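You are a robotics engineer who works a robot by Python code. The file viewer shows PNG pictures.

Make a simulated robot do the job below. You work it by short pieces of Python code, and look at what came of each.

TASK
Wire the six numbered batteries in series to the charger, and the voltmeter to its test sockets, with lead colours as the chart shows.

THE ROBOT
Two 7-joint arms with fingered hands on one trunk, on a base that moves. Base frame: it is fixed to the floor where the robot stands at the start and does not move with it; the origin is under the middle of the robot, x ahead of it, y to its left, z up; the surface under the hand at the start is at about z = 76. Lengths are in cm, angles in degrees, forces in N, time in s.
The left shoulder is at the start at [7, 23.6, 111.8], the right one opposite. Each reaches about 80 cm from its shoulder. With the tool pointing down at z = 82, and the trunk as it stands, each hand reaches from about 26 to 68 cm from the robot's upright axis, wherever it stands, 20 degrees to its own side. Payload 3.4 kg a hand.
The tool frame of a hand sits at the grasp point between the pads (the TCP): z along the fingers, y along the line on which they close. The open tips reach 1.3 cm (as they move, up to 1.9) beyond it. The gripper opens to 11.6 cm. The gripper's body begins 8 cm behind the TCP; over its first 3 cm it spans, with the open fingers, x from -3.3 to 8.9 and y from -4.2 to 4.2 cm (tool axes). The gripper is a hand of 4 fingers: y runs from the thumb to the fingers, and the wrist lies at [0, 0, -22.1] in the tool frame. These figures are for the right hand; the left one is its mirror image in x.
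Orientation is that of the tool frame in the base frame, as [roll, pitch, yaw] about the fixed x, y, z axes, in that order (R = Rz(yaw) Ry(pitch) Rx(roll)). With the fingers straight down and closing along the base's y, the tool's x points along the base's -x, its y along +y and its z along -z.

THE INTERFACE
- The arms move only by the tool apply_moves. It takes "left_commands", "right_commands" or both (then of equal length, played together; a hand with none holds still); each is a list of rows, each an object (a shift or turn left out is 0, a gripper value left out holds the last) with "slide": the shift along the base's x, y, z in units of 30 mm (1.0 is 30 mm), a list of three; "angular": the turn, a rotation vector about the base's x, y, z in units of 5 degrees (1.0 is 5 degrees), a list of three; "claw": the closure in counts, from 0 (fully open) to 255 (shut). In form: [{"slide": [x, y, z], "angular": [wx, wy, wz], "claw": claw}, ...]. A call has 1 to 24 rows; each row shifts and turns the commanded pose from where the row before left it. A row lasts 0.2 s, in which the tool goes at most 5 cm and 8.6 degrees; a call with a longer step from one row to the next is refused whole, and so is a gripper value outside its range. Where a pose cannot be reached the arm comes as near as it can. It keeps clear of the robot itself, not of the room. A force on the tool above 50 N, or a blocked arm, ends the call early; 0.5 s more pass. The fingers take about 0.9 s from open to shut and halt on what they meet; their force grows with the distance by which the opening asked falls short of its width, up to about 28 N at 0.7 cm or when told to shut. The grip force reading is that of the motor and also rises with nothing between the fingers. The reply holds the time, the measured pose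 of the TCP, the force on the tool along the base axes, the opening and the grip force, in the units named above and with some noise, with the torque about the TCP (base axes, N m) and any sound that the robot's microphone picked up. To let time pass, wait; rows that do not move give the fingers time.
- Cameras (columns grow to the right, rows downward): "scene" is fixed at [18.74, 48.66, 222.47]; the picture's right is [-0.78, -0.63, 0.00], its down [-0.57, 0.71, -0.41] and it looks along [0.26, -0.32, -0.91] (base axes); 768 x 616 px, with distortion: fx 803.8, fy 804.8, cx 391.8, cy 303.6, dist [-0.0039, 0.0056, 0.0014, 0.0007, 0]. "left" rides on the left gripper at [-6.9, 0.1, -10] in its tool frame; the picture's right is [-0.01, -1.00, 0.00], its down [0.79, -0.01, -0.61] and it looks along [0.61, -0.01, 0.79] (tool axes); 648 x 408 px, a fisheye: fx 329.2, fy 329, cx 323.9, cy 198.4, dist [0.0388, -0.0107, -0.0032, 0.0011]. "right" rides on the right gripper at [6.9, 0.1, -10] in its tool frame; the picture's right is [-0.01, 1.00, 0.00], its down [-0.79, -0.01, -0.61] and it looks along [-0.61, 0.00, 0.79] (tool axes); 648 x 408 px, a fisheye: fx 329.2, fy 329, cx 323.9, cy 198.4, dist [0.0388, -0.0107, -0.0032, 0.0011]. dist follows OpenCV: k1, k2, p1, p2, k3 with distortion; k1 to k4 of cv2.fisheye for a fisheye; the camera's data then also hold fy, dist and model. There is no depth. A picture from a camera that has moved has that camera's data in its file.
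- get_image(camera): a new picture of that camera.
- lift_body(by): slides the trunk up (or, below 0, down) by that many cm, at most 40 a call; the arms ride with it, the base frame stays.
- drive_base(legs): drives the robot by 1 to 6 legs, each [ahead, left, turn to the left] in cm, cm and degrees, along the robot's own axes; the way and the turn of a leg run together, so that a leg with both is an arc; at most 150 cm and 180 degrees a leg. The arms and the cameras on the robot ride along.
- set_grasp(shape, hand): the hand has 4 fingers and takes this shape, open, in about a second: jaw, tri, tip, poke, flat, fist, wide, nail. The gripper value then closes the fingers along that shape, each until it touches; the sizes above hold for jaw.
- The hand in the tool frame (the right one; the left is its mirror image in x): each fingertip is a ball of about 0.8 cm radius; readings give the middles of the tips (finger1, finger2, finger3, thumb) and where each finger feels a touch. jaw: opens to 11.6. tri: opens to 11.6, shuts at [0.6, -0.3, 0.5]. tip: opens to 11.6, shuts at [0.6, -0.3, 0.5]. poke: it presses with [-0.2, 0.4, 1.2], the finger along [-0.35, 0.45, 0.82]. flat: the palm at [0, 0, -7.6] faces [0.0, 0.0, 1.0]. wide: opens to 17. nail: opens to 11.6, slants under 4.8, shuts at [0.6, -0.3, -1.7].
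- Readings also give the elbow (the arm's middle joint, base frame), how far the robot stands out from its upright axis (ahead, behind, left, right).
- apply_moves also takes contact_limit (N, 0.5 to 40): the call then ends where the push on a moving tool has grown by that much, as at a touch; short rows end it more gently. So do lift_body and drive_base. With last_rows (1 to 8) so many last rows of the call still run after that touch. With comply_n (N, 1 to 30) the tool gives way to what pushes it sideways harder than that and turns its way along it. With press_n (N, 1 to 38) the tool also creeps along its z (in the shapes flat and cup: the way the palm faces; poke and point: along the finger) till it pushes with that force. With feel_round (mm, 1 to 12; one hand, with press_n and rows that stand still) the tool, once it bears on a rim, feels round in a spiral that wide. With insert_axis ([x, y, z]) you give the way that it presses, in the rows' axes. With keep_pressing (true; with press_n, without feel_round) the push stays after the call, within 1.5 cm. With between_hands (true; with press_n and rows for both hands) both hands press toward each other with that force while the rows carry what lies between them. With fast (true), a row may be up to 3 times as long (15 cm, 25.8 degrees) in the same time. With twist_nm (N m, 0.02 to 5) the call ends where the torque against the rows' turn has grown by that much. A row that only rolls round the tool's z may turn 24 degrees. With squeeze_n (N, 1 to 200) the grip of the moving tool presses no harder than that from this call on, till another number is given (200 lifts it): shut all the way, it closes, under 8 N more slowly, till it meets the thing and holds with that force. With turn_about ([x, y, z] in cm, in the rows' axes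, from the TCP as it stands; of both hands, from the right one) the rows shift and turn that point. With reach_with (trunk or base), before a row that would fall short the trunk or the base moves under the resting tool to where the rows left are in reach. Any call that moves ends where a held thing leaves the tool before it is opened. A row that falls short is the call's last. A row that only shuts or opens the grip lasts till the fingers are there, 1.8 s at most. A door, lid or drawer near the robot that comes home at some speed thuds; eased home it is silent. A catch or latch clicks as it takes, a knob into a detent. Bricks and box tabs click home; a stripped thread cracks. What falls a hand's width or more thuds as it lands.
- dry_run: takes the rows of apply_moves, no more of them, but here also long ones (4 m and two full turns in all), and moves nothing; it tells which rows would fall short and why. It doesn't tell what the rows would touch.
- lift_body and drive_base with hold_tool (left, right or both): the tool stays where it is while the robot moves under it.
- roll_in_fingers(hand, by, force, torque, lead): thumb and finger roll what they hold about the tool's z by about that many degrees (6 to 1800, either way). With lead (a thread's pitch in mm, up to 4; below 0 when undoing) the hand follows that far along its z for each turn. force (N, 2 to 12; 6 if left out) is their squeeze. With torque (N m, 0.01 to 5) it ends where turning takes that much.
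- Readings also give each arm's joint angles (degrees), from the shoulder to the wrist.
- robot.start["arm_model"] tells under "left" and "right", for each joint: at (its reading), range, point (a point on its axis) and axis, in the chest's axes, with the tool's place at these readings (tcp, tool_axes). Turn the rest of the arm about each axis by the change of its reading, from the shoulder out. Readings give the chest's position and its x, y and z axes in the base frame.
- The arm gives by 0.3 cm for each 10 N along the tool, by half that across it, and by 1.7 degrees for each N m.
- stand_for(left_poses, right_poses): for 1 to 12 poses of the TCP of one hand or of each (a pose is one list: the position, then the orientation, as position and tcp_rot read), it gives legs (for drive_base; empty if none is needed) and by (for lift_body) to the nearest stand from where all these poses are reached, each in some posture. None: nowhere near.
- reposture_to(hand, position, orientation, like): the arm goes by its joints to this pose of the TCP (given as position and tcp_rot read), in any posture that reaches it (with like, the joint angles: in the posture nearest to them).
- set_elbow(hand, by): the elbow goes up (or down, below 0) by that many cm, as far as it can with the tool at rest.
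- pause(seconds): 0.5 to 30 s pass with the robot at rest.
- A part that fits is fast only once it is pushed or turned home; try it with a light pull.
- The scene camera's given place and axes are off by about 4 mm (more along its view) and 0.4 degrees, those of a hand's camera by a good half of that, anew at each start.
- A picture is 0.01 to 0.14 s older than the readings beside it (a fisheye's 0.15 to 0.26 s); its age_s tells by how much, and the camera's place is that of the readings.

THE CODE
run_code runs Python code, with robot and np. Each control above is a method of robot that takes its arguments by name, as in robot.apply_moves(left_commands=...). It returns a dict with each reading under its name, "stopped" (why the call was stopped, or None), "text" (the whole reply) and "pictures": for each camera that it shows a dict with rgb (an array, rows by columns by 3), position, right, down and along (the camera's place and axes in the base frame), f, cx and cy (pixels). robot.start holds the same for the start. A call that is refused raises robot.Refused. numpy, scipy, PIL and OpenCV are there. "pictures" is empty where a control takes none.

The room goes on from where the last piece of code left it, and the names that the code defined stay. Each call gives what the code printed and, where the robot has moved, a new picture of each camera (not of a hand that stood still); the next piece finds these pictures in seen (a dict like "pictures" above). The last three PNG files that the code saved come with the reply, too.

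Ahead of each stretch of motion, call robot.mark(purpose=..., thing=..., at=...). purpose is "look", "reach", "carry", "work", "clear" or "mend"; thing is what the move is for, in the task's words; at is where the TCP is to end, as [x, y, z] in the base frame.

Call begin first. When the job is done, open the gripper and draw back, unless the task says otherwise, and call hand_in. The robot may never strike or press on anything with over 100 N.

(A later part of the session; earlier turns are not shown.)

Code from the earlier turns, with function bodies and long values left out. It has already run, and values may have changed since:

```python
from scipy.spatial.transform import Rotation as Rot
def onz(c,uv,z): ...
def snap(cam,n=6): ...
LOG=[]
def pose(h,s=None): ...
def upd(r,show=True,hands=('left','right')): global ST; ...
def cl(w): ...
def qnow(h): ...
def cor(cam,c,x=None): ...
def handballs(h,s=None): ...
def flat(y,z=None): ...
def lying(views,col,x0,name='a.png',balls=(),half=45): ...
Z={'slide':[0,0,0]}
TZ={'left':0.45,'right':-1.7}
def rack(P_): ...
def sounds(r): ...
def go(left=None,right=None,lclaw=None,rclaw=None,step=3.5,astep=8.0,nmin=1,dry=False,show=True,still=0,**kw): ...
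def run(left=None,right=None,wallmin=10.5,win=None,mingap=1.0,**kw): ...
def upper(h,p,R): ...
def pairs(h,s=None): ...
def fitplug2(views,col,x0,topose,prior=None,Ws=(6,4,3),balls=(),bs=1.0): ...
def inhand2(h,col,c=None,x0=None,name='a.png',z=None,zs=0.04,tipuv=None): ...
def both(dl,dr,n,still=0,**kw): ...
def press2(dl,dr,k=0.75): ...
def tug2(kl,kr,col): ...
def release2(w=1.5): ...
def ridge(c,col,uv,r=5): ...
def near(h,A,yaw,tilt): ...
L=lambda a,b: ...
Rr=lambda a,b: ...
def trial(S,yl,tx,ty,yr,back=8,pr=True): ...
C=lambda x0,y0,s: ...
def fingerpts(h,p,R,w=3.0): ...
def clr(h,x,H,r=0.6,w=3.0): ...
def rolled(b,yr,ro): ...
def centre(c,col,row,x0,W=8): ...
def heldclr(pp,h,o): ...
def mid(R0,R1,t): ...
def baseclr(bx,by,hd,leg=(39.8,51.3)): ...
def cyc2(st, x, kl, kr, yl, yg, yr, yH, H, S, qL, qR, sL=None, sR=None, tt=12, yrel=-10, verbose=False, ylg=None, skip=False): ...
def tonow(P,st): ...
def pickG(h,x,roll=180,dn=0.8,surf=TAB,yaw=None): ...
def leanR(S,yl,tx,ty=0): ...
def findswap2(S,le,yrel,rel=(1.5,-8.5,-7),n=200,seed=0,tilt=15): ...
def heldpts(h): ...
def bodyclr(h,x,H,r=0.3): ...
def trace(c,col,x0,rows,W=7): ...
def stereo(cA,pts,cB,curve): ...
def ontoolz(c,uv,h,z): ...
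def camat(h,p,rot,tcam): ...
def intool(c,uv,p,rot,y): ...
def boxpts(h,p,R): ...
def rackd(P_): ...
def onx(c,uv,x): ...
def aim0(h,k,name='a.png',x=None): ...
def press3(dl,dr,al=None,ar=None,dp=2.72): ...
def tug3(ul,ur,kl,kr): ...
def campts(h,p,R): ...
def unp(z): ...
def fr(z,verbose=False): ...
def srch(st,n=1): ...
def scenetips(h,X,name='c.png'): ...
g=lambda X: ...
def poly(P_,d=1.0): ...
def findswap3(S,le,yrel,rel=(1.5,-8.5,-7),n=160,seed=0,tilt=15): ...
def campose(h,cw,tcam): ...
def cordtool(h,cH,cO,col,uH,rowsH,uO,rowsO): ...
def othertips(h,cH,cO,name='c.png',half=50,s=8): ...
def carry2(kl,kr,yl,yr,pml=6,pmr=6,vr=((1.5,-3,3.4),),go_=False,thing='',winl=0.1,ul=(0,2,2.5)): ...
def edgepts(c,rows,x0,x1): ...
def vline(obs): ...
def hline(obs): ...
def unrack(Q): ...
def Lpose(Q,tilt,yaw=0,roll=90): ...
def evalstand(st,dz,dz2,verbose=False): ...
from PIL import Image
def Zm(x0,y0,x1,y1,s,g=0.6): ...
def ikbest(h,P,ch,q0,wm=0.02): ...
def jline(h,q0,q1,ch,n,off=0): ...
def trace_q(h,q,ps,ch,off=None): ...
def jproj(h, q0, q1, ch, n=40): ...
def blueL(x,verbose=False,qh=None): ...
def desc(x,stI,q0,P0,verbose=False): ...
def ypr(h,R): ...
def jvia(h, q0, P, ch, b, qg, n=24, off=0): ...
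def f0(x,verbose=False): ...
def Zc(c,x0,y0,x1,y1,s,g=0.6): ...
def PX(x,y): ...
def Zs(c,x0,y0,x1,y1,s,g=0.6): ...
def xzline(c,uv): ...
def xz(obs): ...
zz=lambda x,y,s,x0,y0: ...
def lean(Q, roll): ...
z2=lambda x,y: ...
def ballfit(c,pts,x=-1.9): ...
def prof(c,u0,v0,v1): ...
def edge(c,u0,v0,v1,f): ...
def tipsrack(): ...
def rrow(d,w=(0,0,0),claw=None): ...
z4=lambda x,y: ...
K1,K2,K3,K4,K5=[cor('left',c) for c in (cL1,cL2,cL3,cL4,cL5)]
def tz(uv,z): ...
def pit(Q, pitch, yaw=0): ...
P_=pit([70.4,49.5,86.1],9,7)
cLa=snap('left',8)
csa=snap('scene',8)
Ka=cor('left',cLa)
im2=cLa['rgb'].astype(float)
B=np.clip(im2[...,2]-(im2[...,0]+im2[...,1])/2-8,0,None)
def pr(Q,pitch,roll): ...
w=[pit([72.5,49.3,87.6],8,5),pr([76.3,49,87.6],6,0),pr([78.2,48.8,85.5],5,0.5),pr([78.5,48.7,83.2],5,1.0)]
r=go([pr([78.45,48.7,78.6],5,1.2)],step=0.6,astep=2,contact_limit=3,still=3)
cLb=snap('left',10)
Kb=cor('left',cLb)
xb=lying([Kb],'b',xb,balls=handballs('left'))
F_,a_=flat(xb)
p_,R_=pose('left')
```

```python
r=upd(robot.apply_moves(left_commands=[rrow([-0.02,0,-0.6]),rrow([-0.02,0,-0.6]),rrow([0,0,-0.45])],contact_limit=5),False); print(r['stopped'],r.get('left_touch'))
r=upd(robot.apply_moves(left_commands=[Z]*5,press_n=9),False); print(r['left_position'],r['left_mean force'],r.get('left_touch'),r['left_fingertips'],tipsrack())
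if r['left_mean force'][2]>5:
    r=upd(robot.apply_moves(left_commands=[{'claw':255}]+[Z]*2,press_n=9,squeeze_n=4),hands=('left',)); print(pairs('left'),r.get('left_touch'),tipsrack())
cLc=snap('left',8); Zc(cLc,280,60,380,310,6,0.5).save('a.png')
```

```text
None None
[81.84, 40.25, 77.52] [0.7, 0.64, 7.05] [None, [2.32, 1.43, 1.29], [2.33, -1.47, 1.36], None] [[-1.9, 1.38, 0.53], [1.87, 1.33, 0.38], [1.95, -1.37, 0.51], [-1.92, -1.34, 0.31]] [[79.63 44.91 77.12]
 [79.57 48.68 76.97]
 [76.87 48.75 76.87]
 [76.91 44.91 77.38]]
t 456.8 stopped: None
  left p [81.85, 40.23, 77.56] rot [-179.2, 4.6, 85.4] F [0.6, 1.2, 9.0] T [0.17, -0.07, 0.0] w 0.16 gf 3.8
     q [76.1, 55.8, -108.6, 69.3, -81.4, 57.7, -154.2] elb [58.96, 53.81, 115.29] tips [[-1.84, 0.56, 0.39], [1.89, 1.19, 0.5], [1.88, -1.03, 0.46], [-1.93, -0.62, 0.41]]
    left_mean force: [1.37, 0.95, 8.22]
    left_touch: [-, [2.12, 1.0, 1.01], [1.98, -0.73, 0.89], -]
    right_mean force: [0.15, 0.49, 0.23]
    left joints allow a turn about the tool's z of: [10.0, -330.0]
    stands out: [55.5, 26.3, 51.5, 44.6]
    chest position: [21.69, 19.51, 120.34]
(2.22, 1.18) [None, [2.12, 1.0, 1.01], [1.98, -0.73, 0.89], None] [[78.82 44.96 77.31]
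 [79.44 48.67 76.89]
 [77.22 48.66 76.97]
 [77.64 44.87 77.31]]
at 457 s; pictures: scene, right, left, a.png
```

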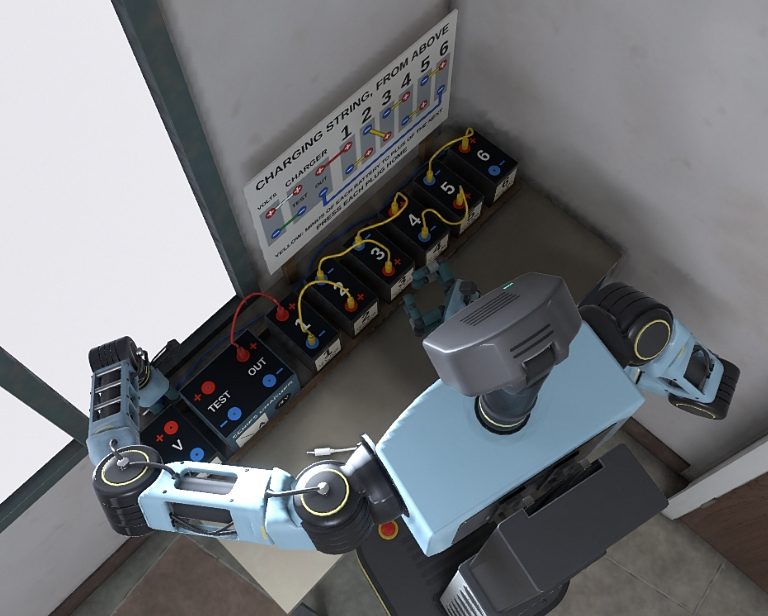

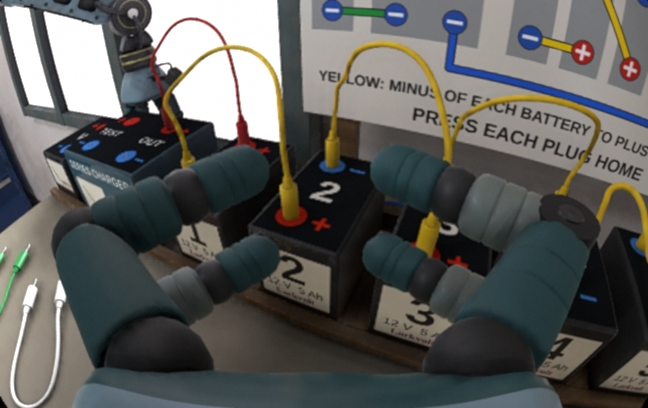

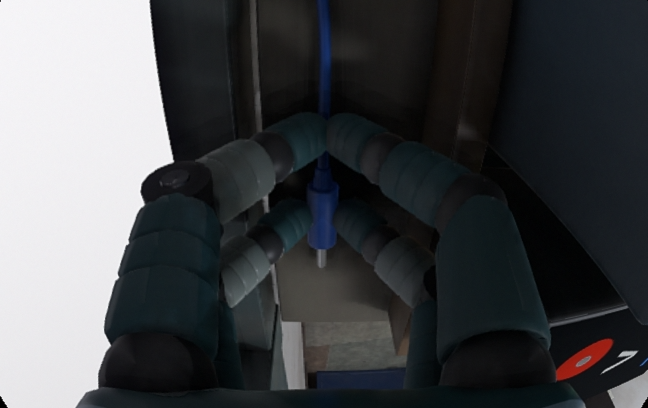

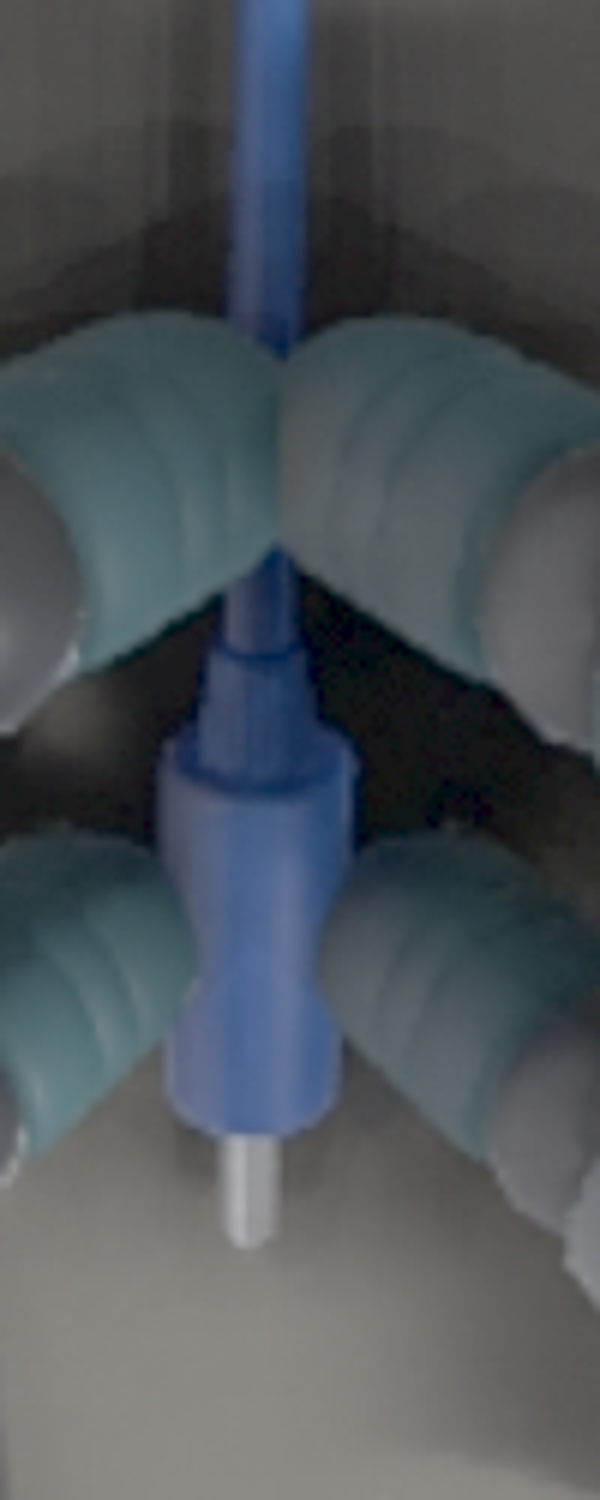

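```python
r=upd(robot.apply_moves(left_commands=[rrow([0.05,0,0.7]),rrow([0.08,0,0.8],[0,-0.3,0]),rrow([0.02,0,0.8],[0,-0.2,0])]),hands=('left',)); print(pairs('left'),r.get('left_touch'),sounds(r))
cLd=snap('left',6); a=np.hstack([np.array(Zc(c,280,60,380,310,6,0.5)) for c in (cLc,cLd)]); Image.fromarray(a).save('a.png')
```

```text
t 457.8 stopped: None
  left p [81.95, 40.32, 79.36] rot [-179.8, 4.8, 85.3] F [0.3, 1.0, 0.3] T [-0.01, 0.02, 0.03] w 0.09 gf 3.9
     q [78.4, 58.5, -108.2, 73.3, -82.7, 59.2, -152.7] elb [58.28, 54.44, 116.11] tips [[-1.84, 0.56, 0.39], [1.89, 1.19, 0.5], [1.88, -1.03, 0.46], [-1.93, -0.62, 0.41]]
    left_touch: [-, [1.9, 0.61, 0.6], [1.94, -0.46, 0.67], -]
    left joints allow a turn about the tool's z of: [20.0, -330.0]
    stands out: [55.4, 26.3, 52.2, 44.5]
    chest position: [21.82, 19.63, 120.26]
(2.22, 1.18) [None, [1.9, 0.61, 0.6], [1.94, -0.46, 0.67], None] []
at 458 s; pictures: scene, right, left, a.png
```

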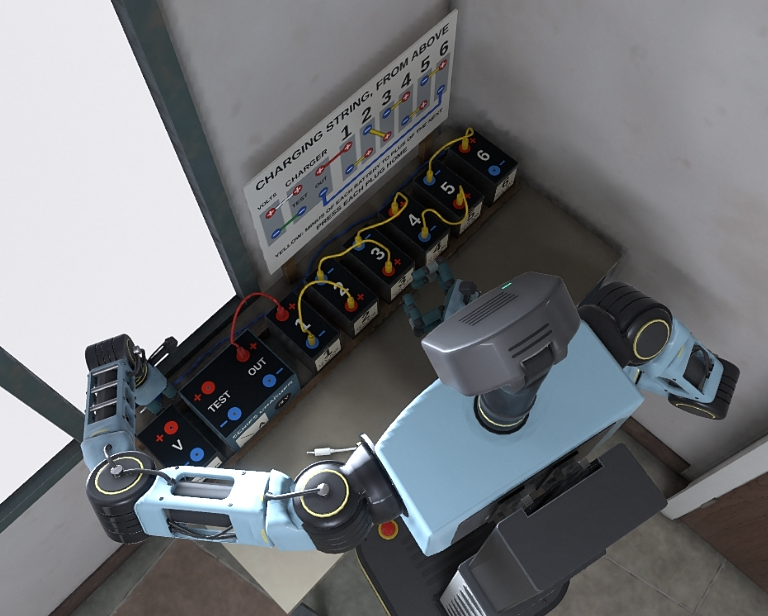

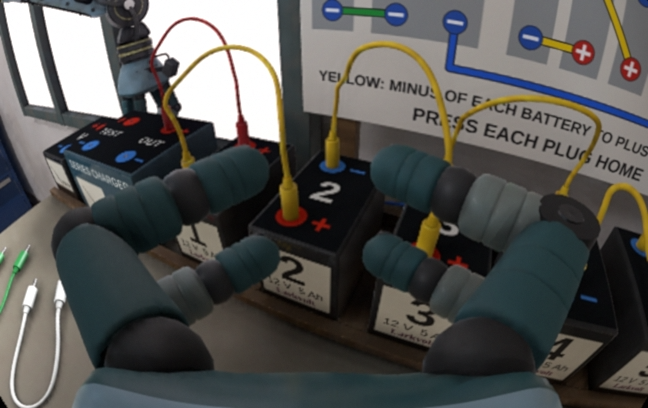

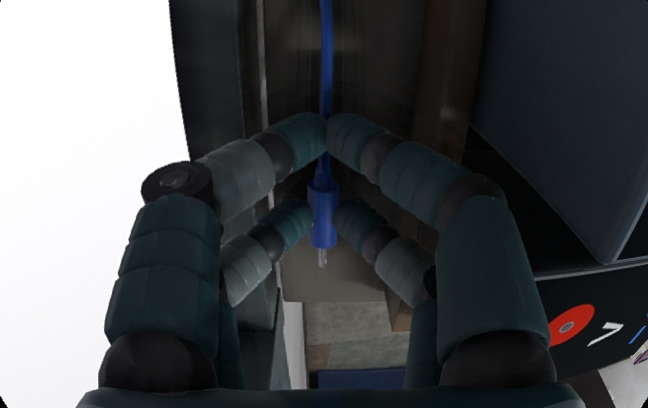

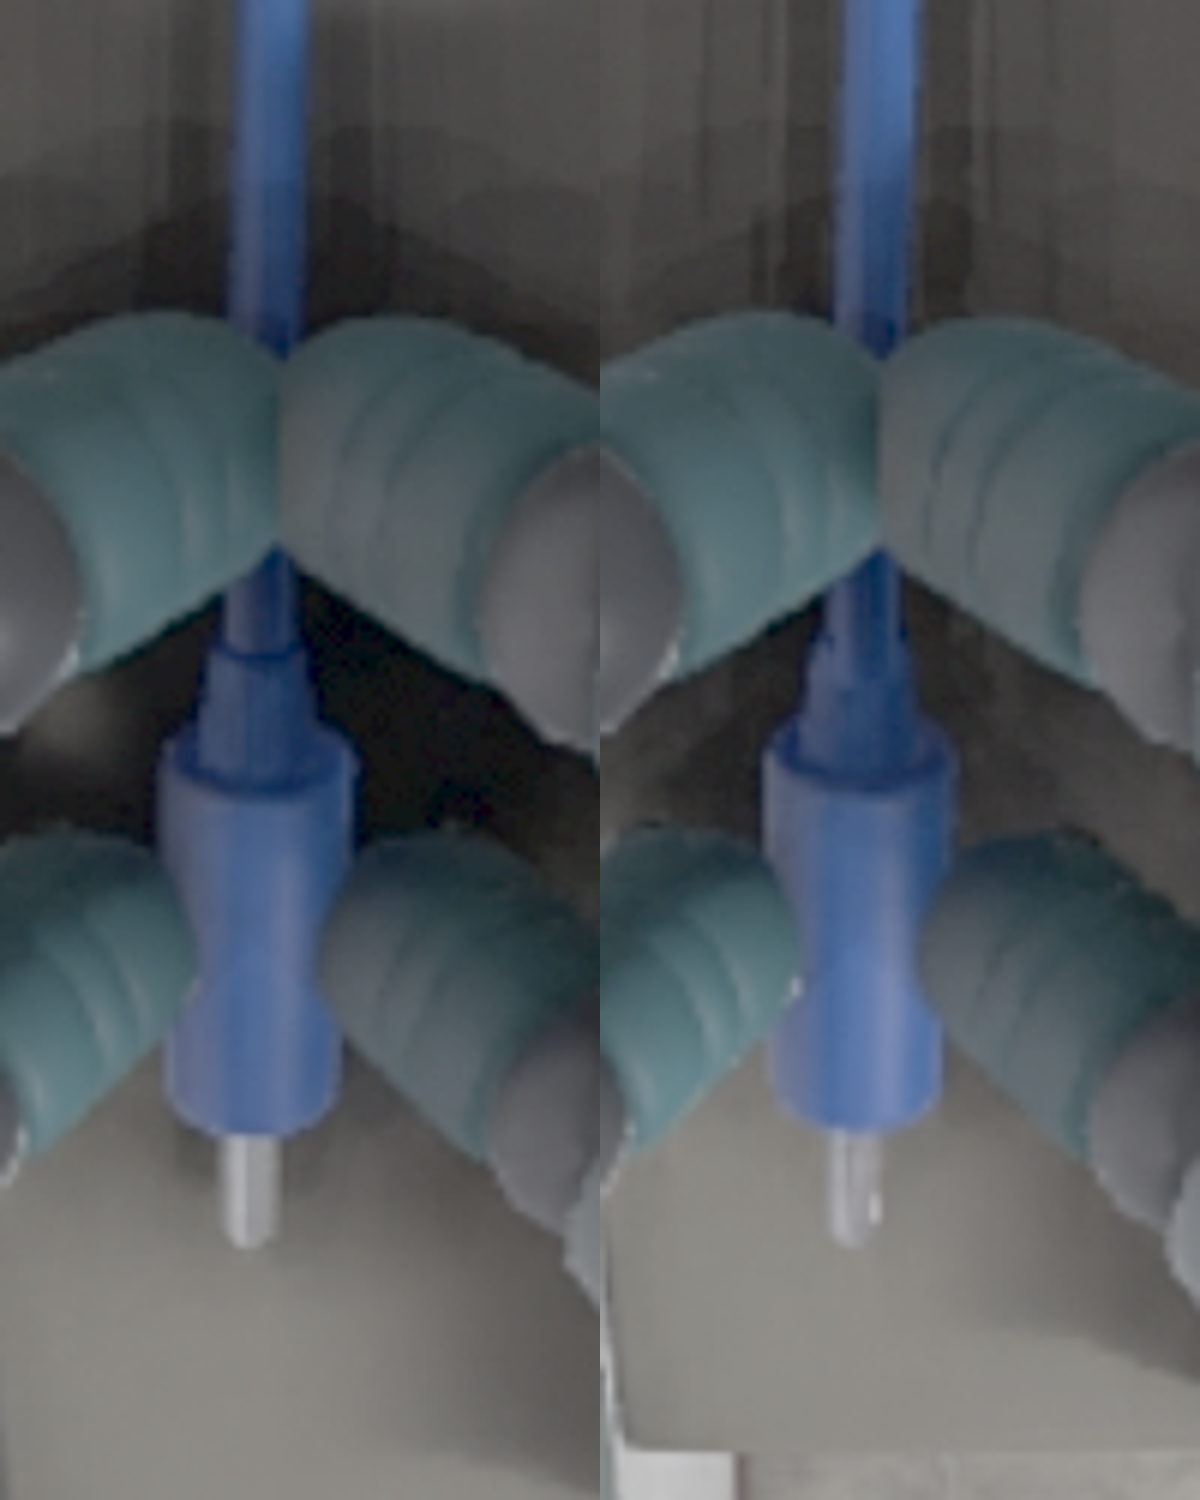

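```python
P_=pit([70.4,51.5,85.45],15,6)
w=[pr([78.45,48.9,82],4,0.3),pit([78.3,49.5,86.3],3),pit([76.5,50.3,89.8],3,2),pit([73,51.1,90.3],6,4),pit([70.7,51.5,88],11,6),P_]
robot.mark(purpose='carry',thing='blue lead: rest the plug on the voltmeter for the plugging grip',at=[float(v) for v in P_[0]])
r=run(w,step=2.0,astep=4,mingap=0.3,still=2); print(pairs('left'),r.get('left_touch'),sounds(r),tipsrack())
cLe=snap('left',8); Zc(cLe,164,0,484,330,4,0.6).save('a.png'); cse=snap('scene',8); Zc(cse,110,320,290,470,7,0.6).save('b.png'); cRe=snap('right',6); Zc(cRe,50,40,210,160,8,0.6).save('c.png')
```

```text
left q [  88   85 -109  101  -81   61 -149] elb [ 49.  64. 119.] elb zmin 117 wall(elb,wrist) 100.5 88.9 wrist zmin 102 margin 21 err 0.0 dq 5
 rows 11 hand gap 39.4
t 460.6 stopped: None
  left p [74.48, 43.81, 86.61] rot [-179.7, 15.1, 91.4] F [0.3, 0.1, 0.5] T [-0.01, 0.01, -0.03] w 0.08 gf 4.3
     q [84.3, 85.5, -105.5, 100.4, -80.4, 61.1, -149.6] elb [49.48, 63.53, 118.8] tips [[-1.84, 0.56, 0.39], [1.89, 1.19, 0.5], [1.88, -1.03, 0.46], [-1.93, -0.62, 0.41]]
    left_mean force: [0.34, -0.55, -0.4]
    left_touch: [-, [1.95, 0.59, 0.72], [1.92, -0.54, 0.72], -]
    right_mean force: [0.15, -0.03, -0.14]
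    left joints allow a turn about the tool's z of: [20.0, -320.0]
    stands out: [47.1, 26.3, 56.5, 44.5]
    chest position: [21.8, 19.66, 120.27]
(2.22, 1.18) [None, [1.95, 0.59, 0.72], [1.92, -0.54, 0.72], None] [] [[71.38 47.98 86.71]
 [71.62 51.6  85.63]
 [69.42 51.37 85.68]
 [70.21 47.77 86.72]]
at 461 s; pictures: scene, right, left, a.png, b.png, c.png
```

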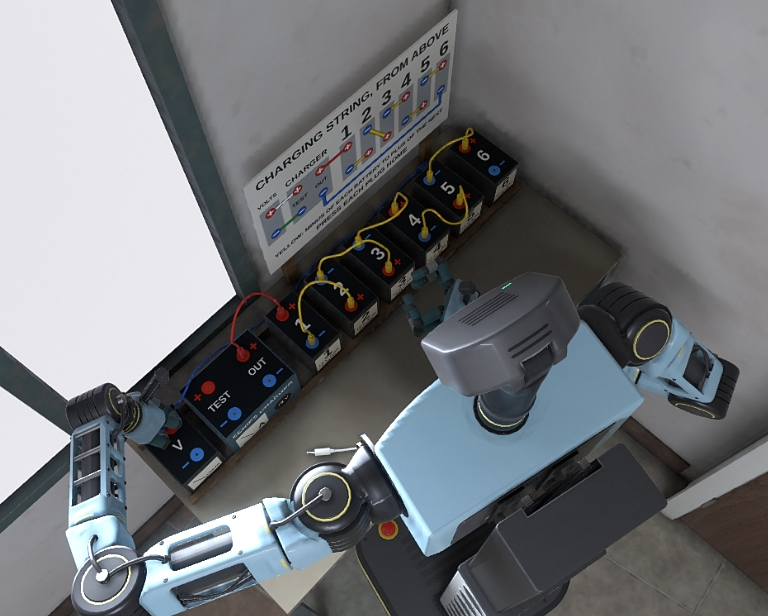

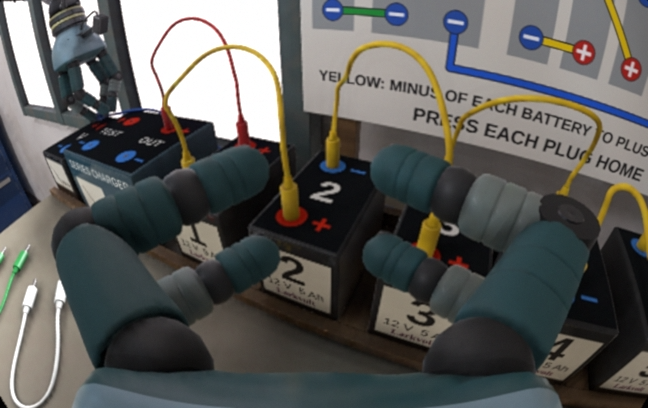

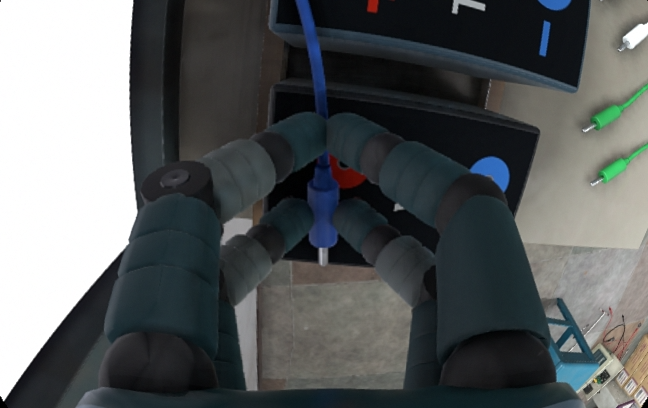

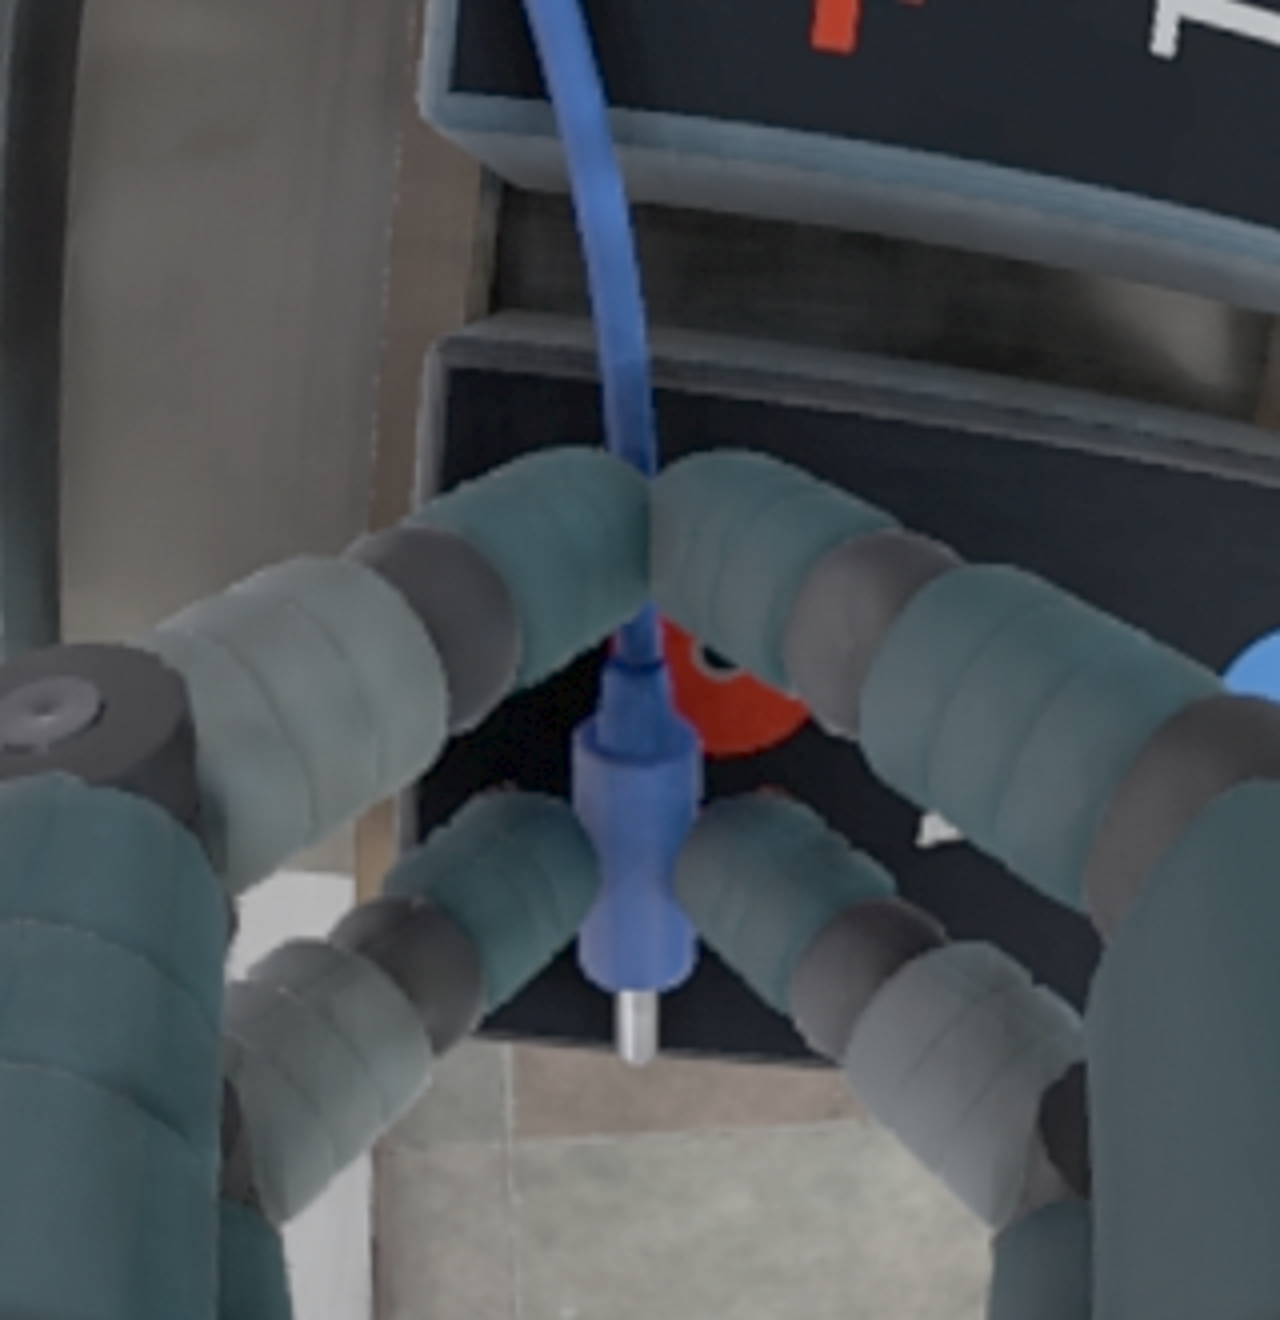

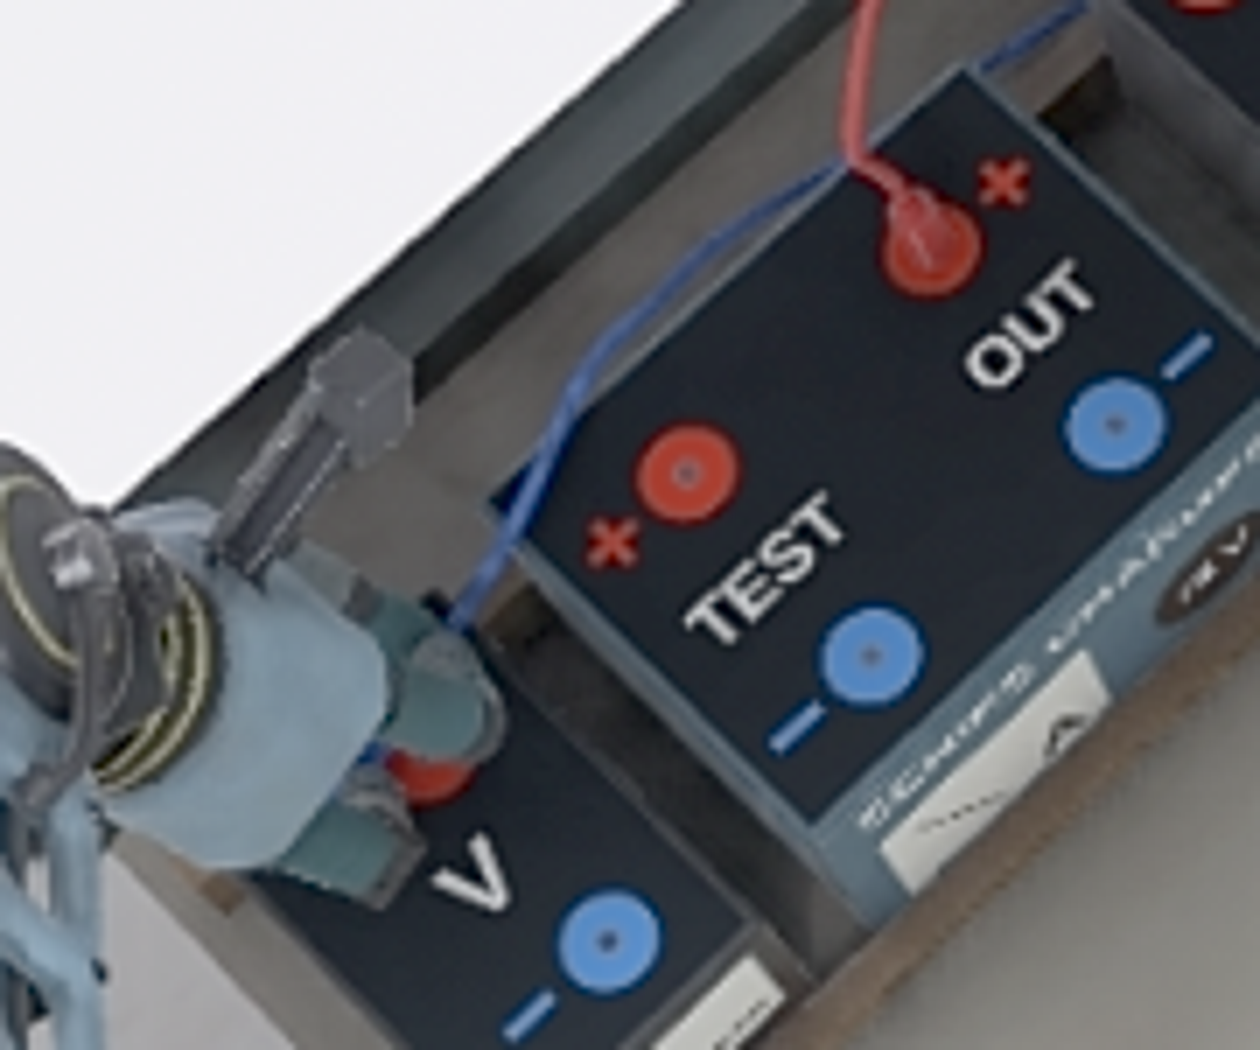

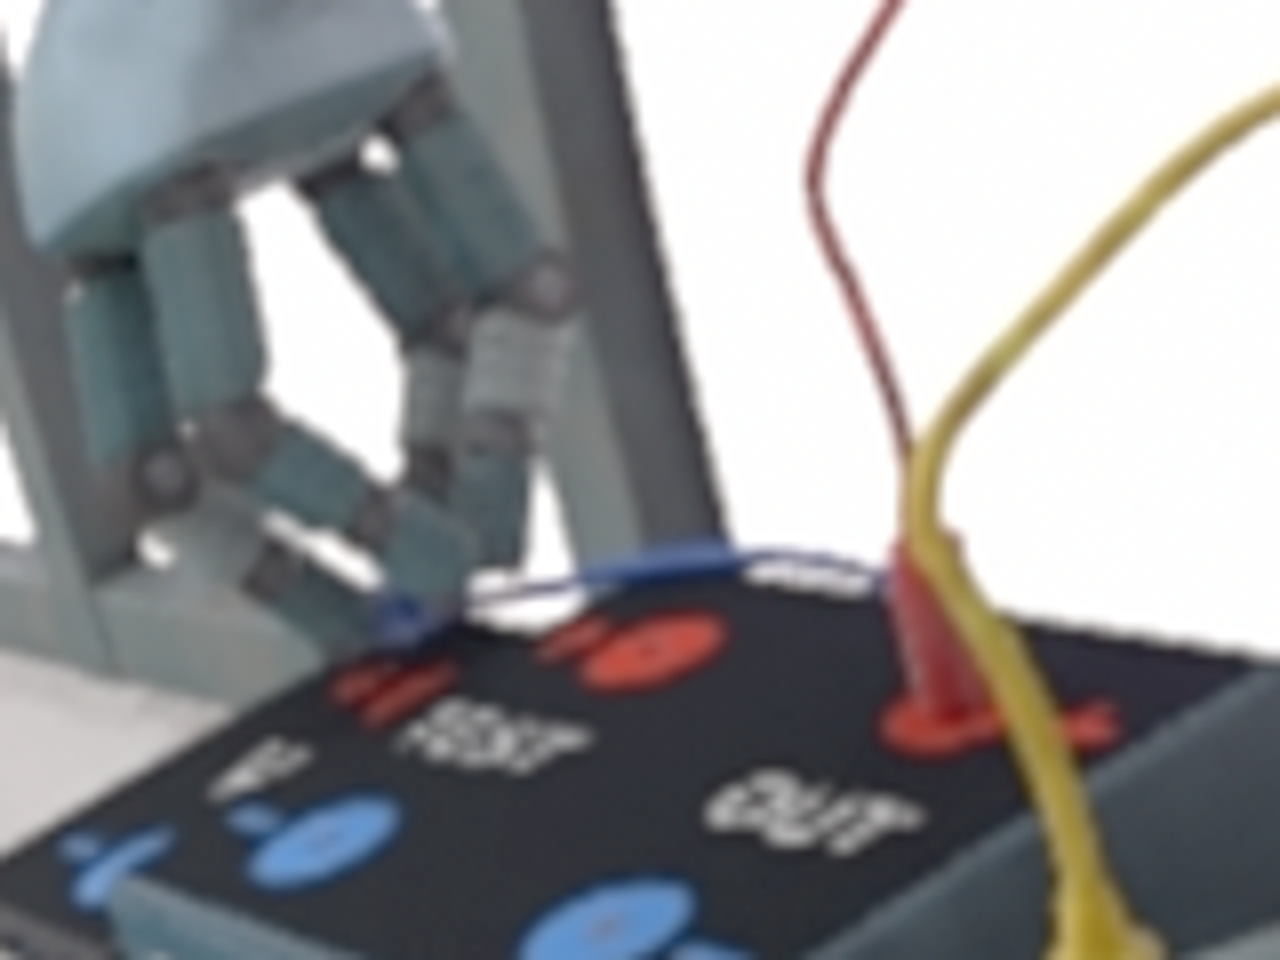

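```python
P1=pit([68.6,51.7,85.6],15,12); P2=pit([68.4,51.7,85.05],15,13)
r=go([P1,P2],step=0.9,astep=3,still=1,show=False); print(pairs('left'),r.get('left_touch'),sounds(r),tipsrack(),r['left_ft_force'],qnow('left'))
cLf=snap('left',6); Zc(cLf,164,0,484,330,4,0.6).save('a.png'); csf=snap('scene',8); Zc(csf,110,320,290,470,7,0.6).save('b.png')
```

```text
(2.22, 1.18) [None, [1.83, 0.57, 0.73], [1.9, -0.53, 0.67], None] [] [[69.85 48.17 86.08]
 [69.66 51.8  85.01]
 [67.5  51.3  85.05]
 [68.72 47.82 86.08]] [1.1, -0.1, 3.0] [  83.2   89.7 -106.   106.4  -84.7   57.8 -140. ]
at 463 s; pictures: scene, right, left, a.png, b.png
```

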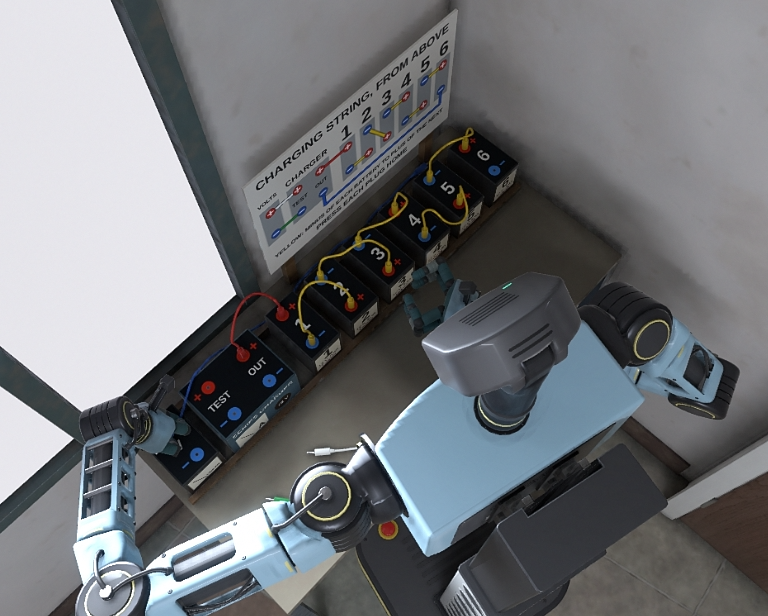

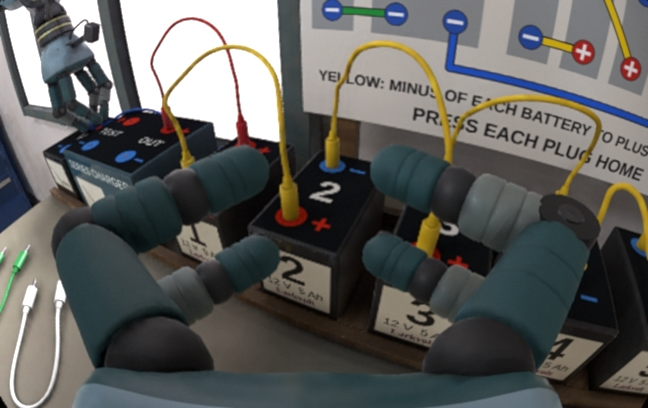

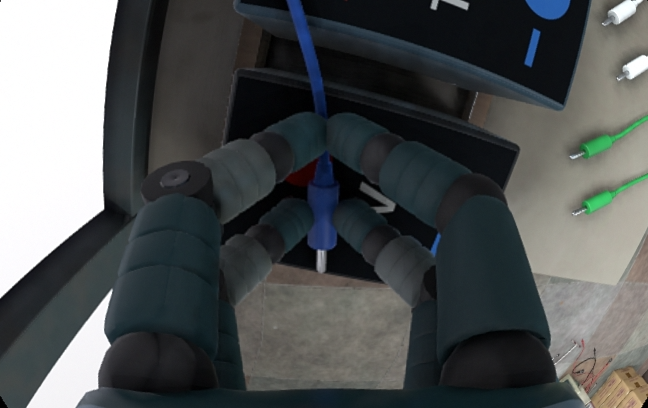

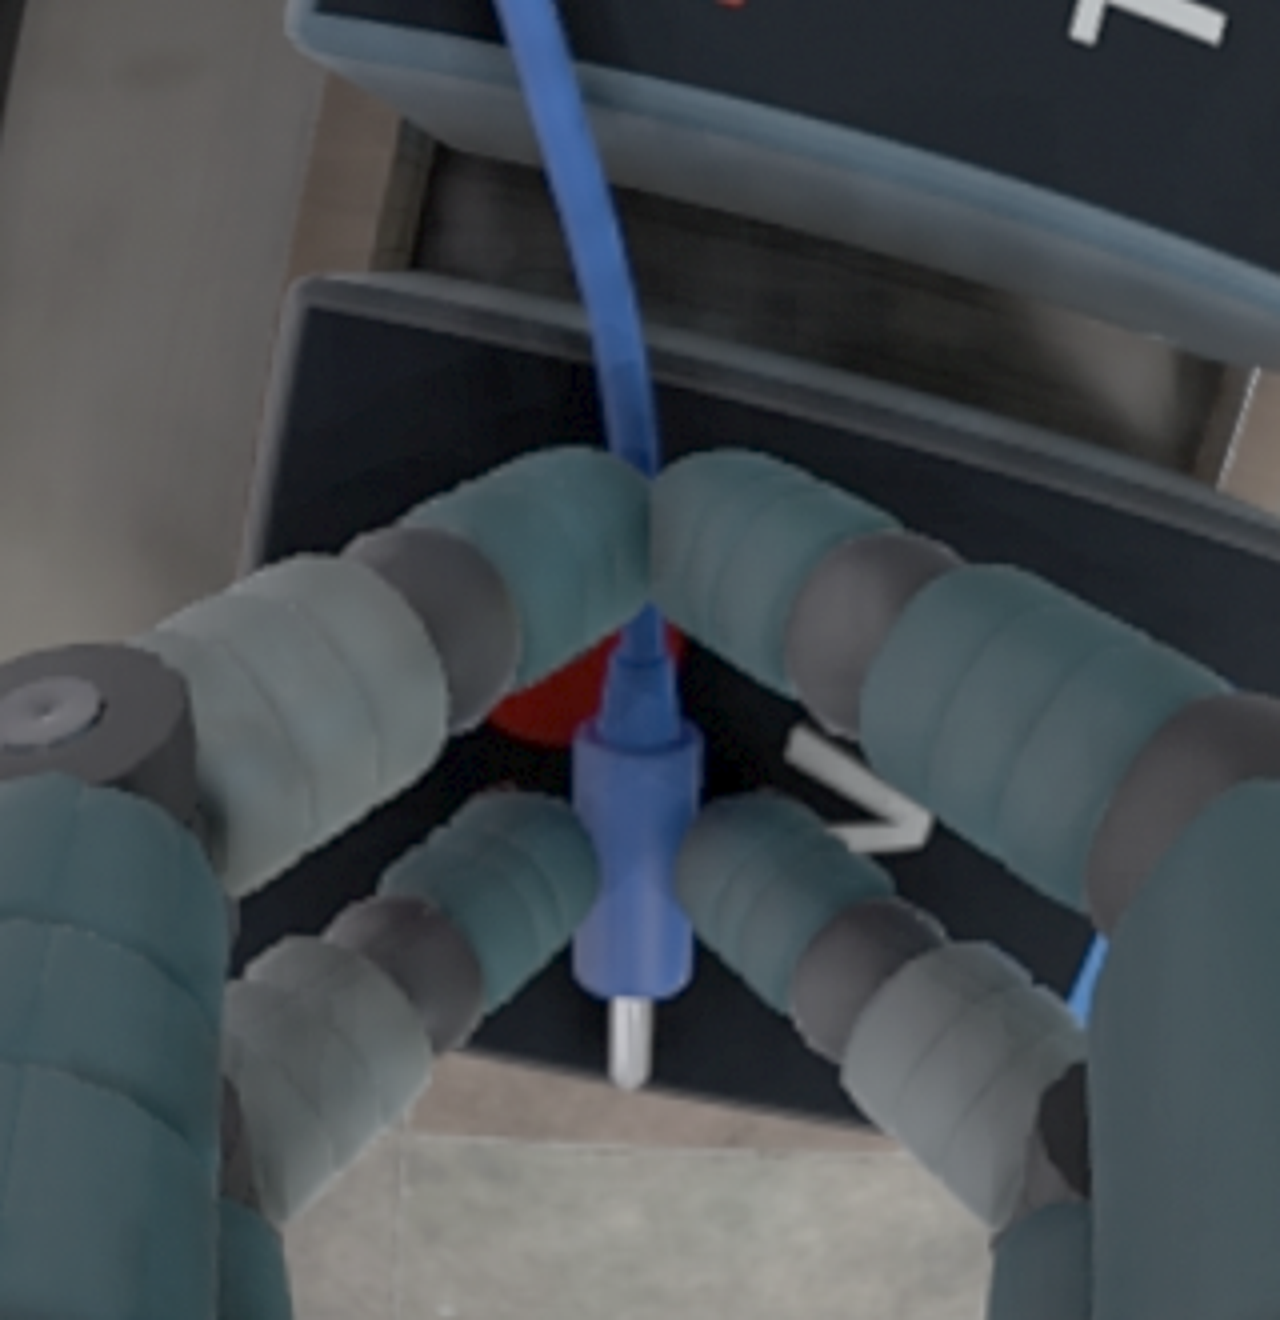

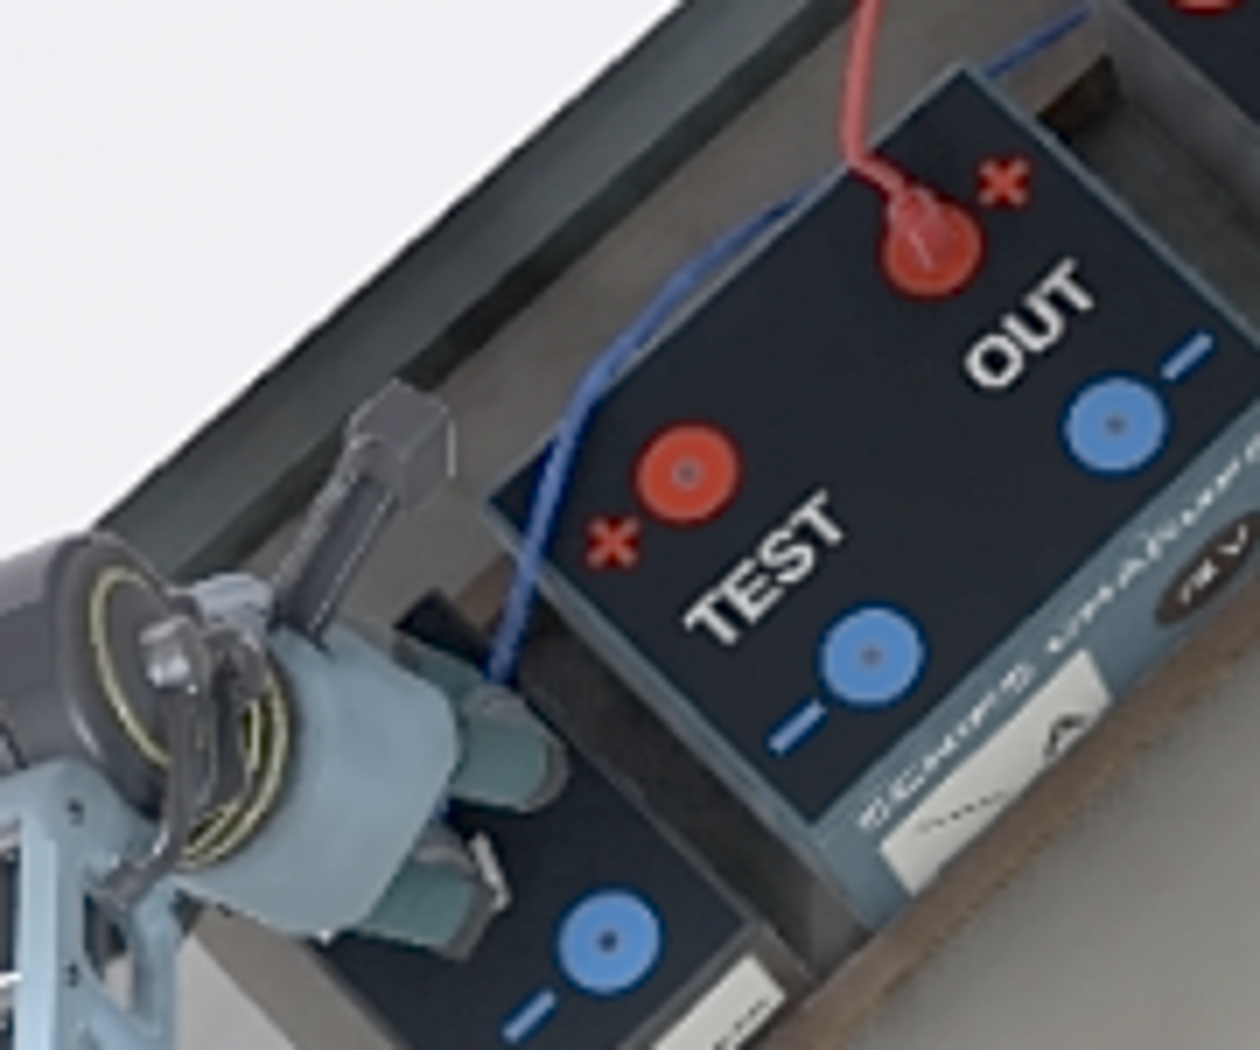

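```python
r=upd(robot.apply_moves(left_commands=[{'claw':cl(1.5)},Z,Z]),hands=('left',)); print(pairs('left'),sounds(r),tipsrack())
cLg=snap('left',8); Zc(cLg,164,0,484,330,4,0.6).save('a.png'); csg=snap('scene',8); Zc(csg,110,320,290,470,7,0.6).save('b.png'); cRg=snap('right',8); Zc(cRg,40,70,160,160,10,0.6).save('c.png')
```

```text
t 467.2 stopped: None
  left p [72.67, 43.96, 86.02] rot [179.9, 14.9, 98.2] F [1.0, 0.6, 0.7] T [0.04, -0.02, -0.03] w 1.42 gf 0.0
     q [83.1, 89.7, -106.0, 106.4, -84.7, 57.8, -140.0] elb [47.69, 64.25, 119.3] tips [[-1.89, 1.63, 0.47], [1.91, 1.61, 0.49], [1.87, -1.56, 0.53], [-1.9, -1.58, 0.49]]
    left_mean force: [0.23, -0.13, 1.76]
    left_touch: [-, [2.33, 1.68, 1.43], -, -]
    right_mean force: [-0.04, 0.14, 0.1]
    left joints allow a turn about the tool's z of: [30.0, -310.0]
    stands out: [45.8, 26.3, 56.8, 44.5]
    chest position: [21.68, 19.62, 120.16]
(3.17, 3.21) [] [[70.83 48.26 86.05]
 [69.99 51.83 85.06]
 [66.91 51.07 85.02]
 [67.71 47.52 86.03]]
at 468 s; pictures: scene, left, a.png, b.png, c.png
```

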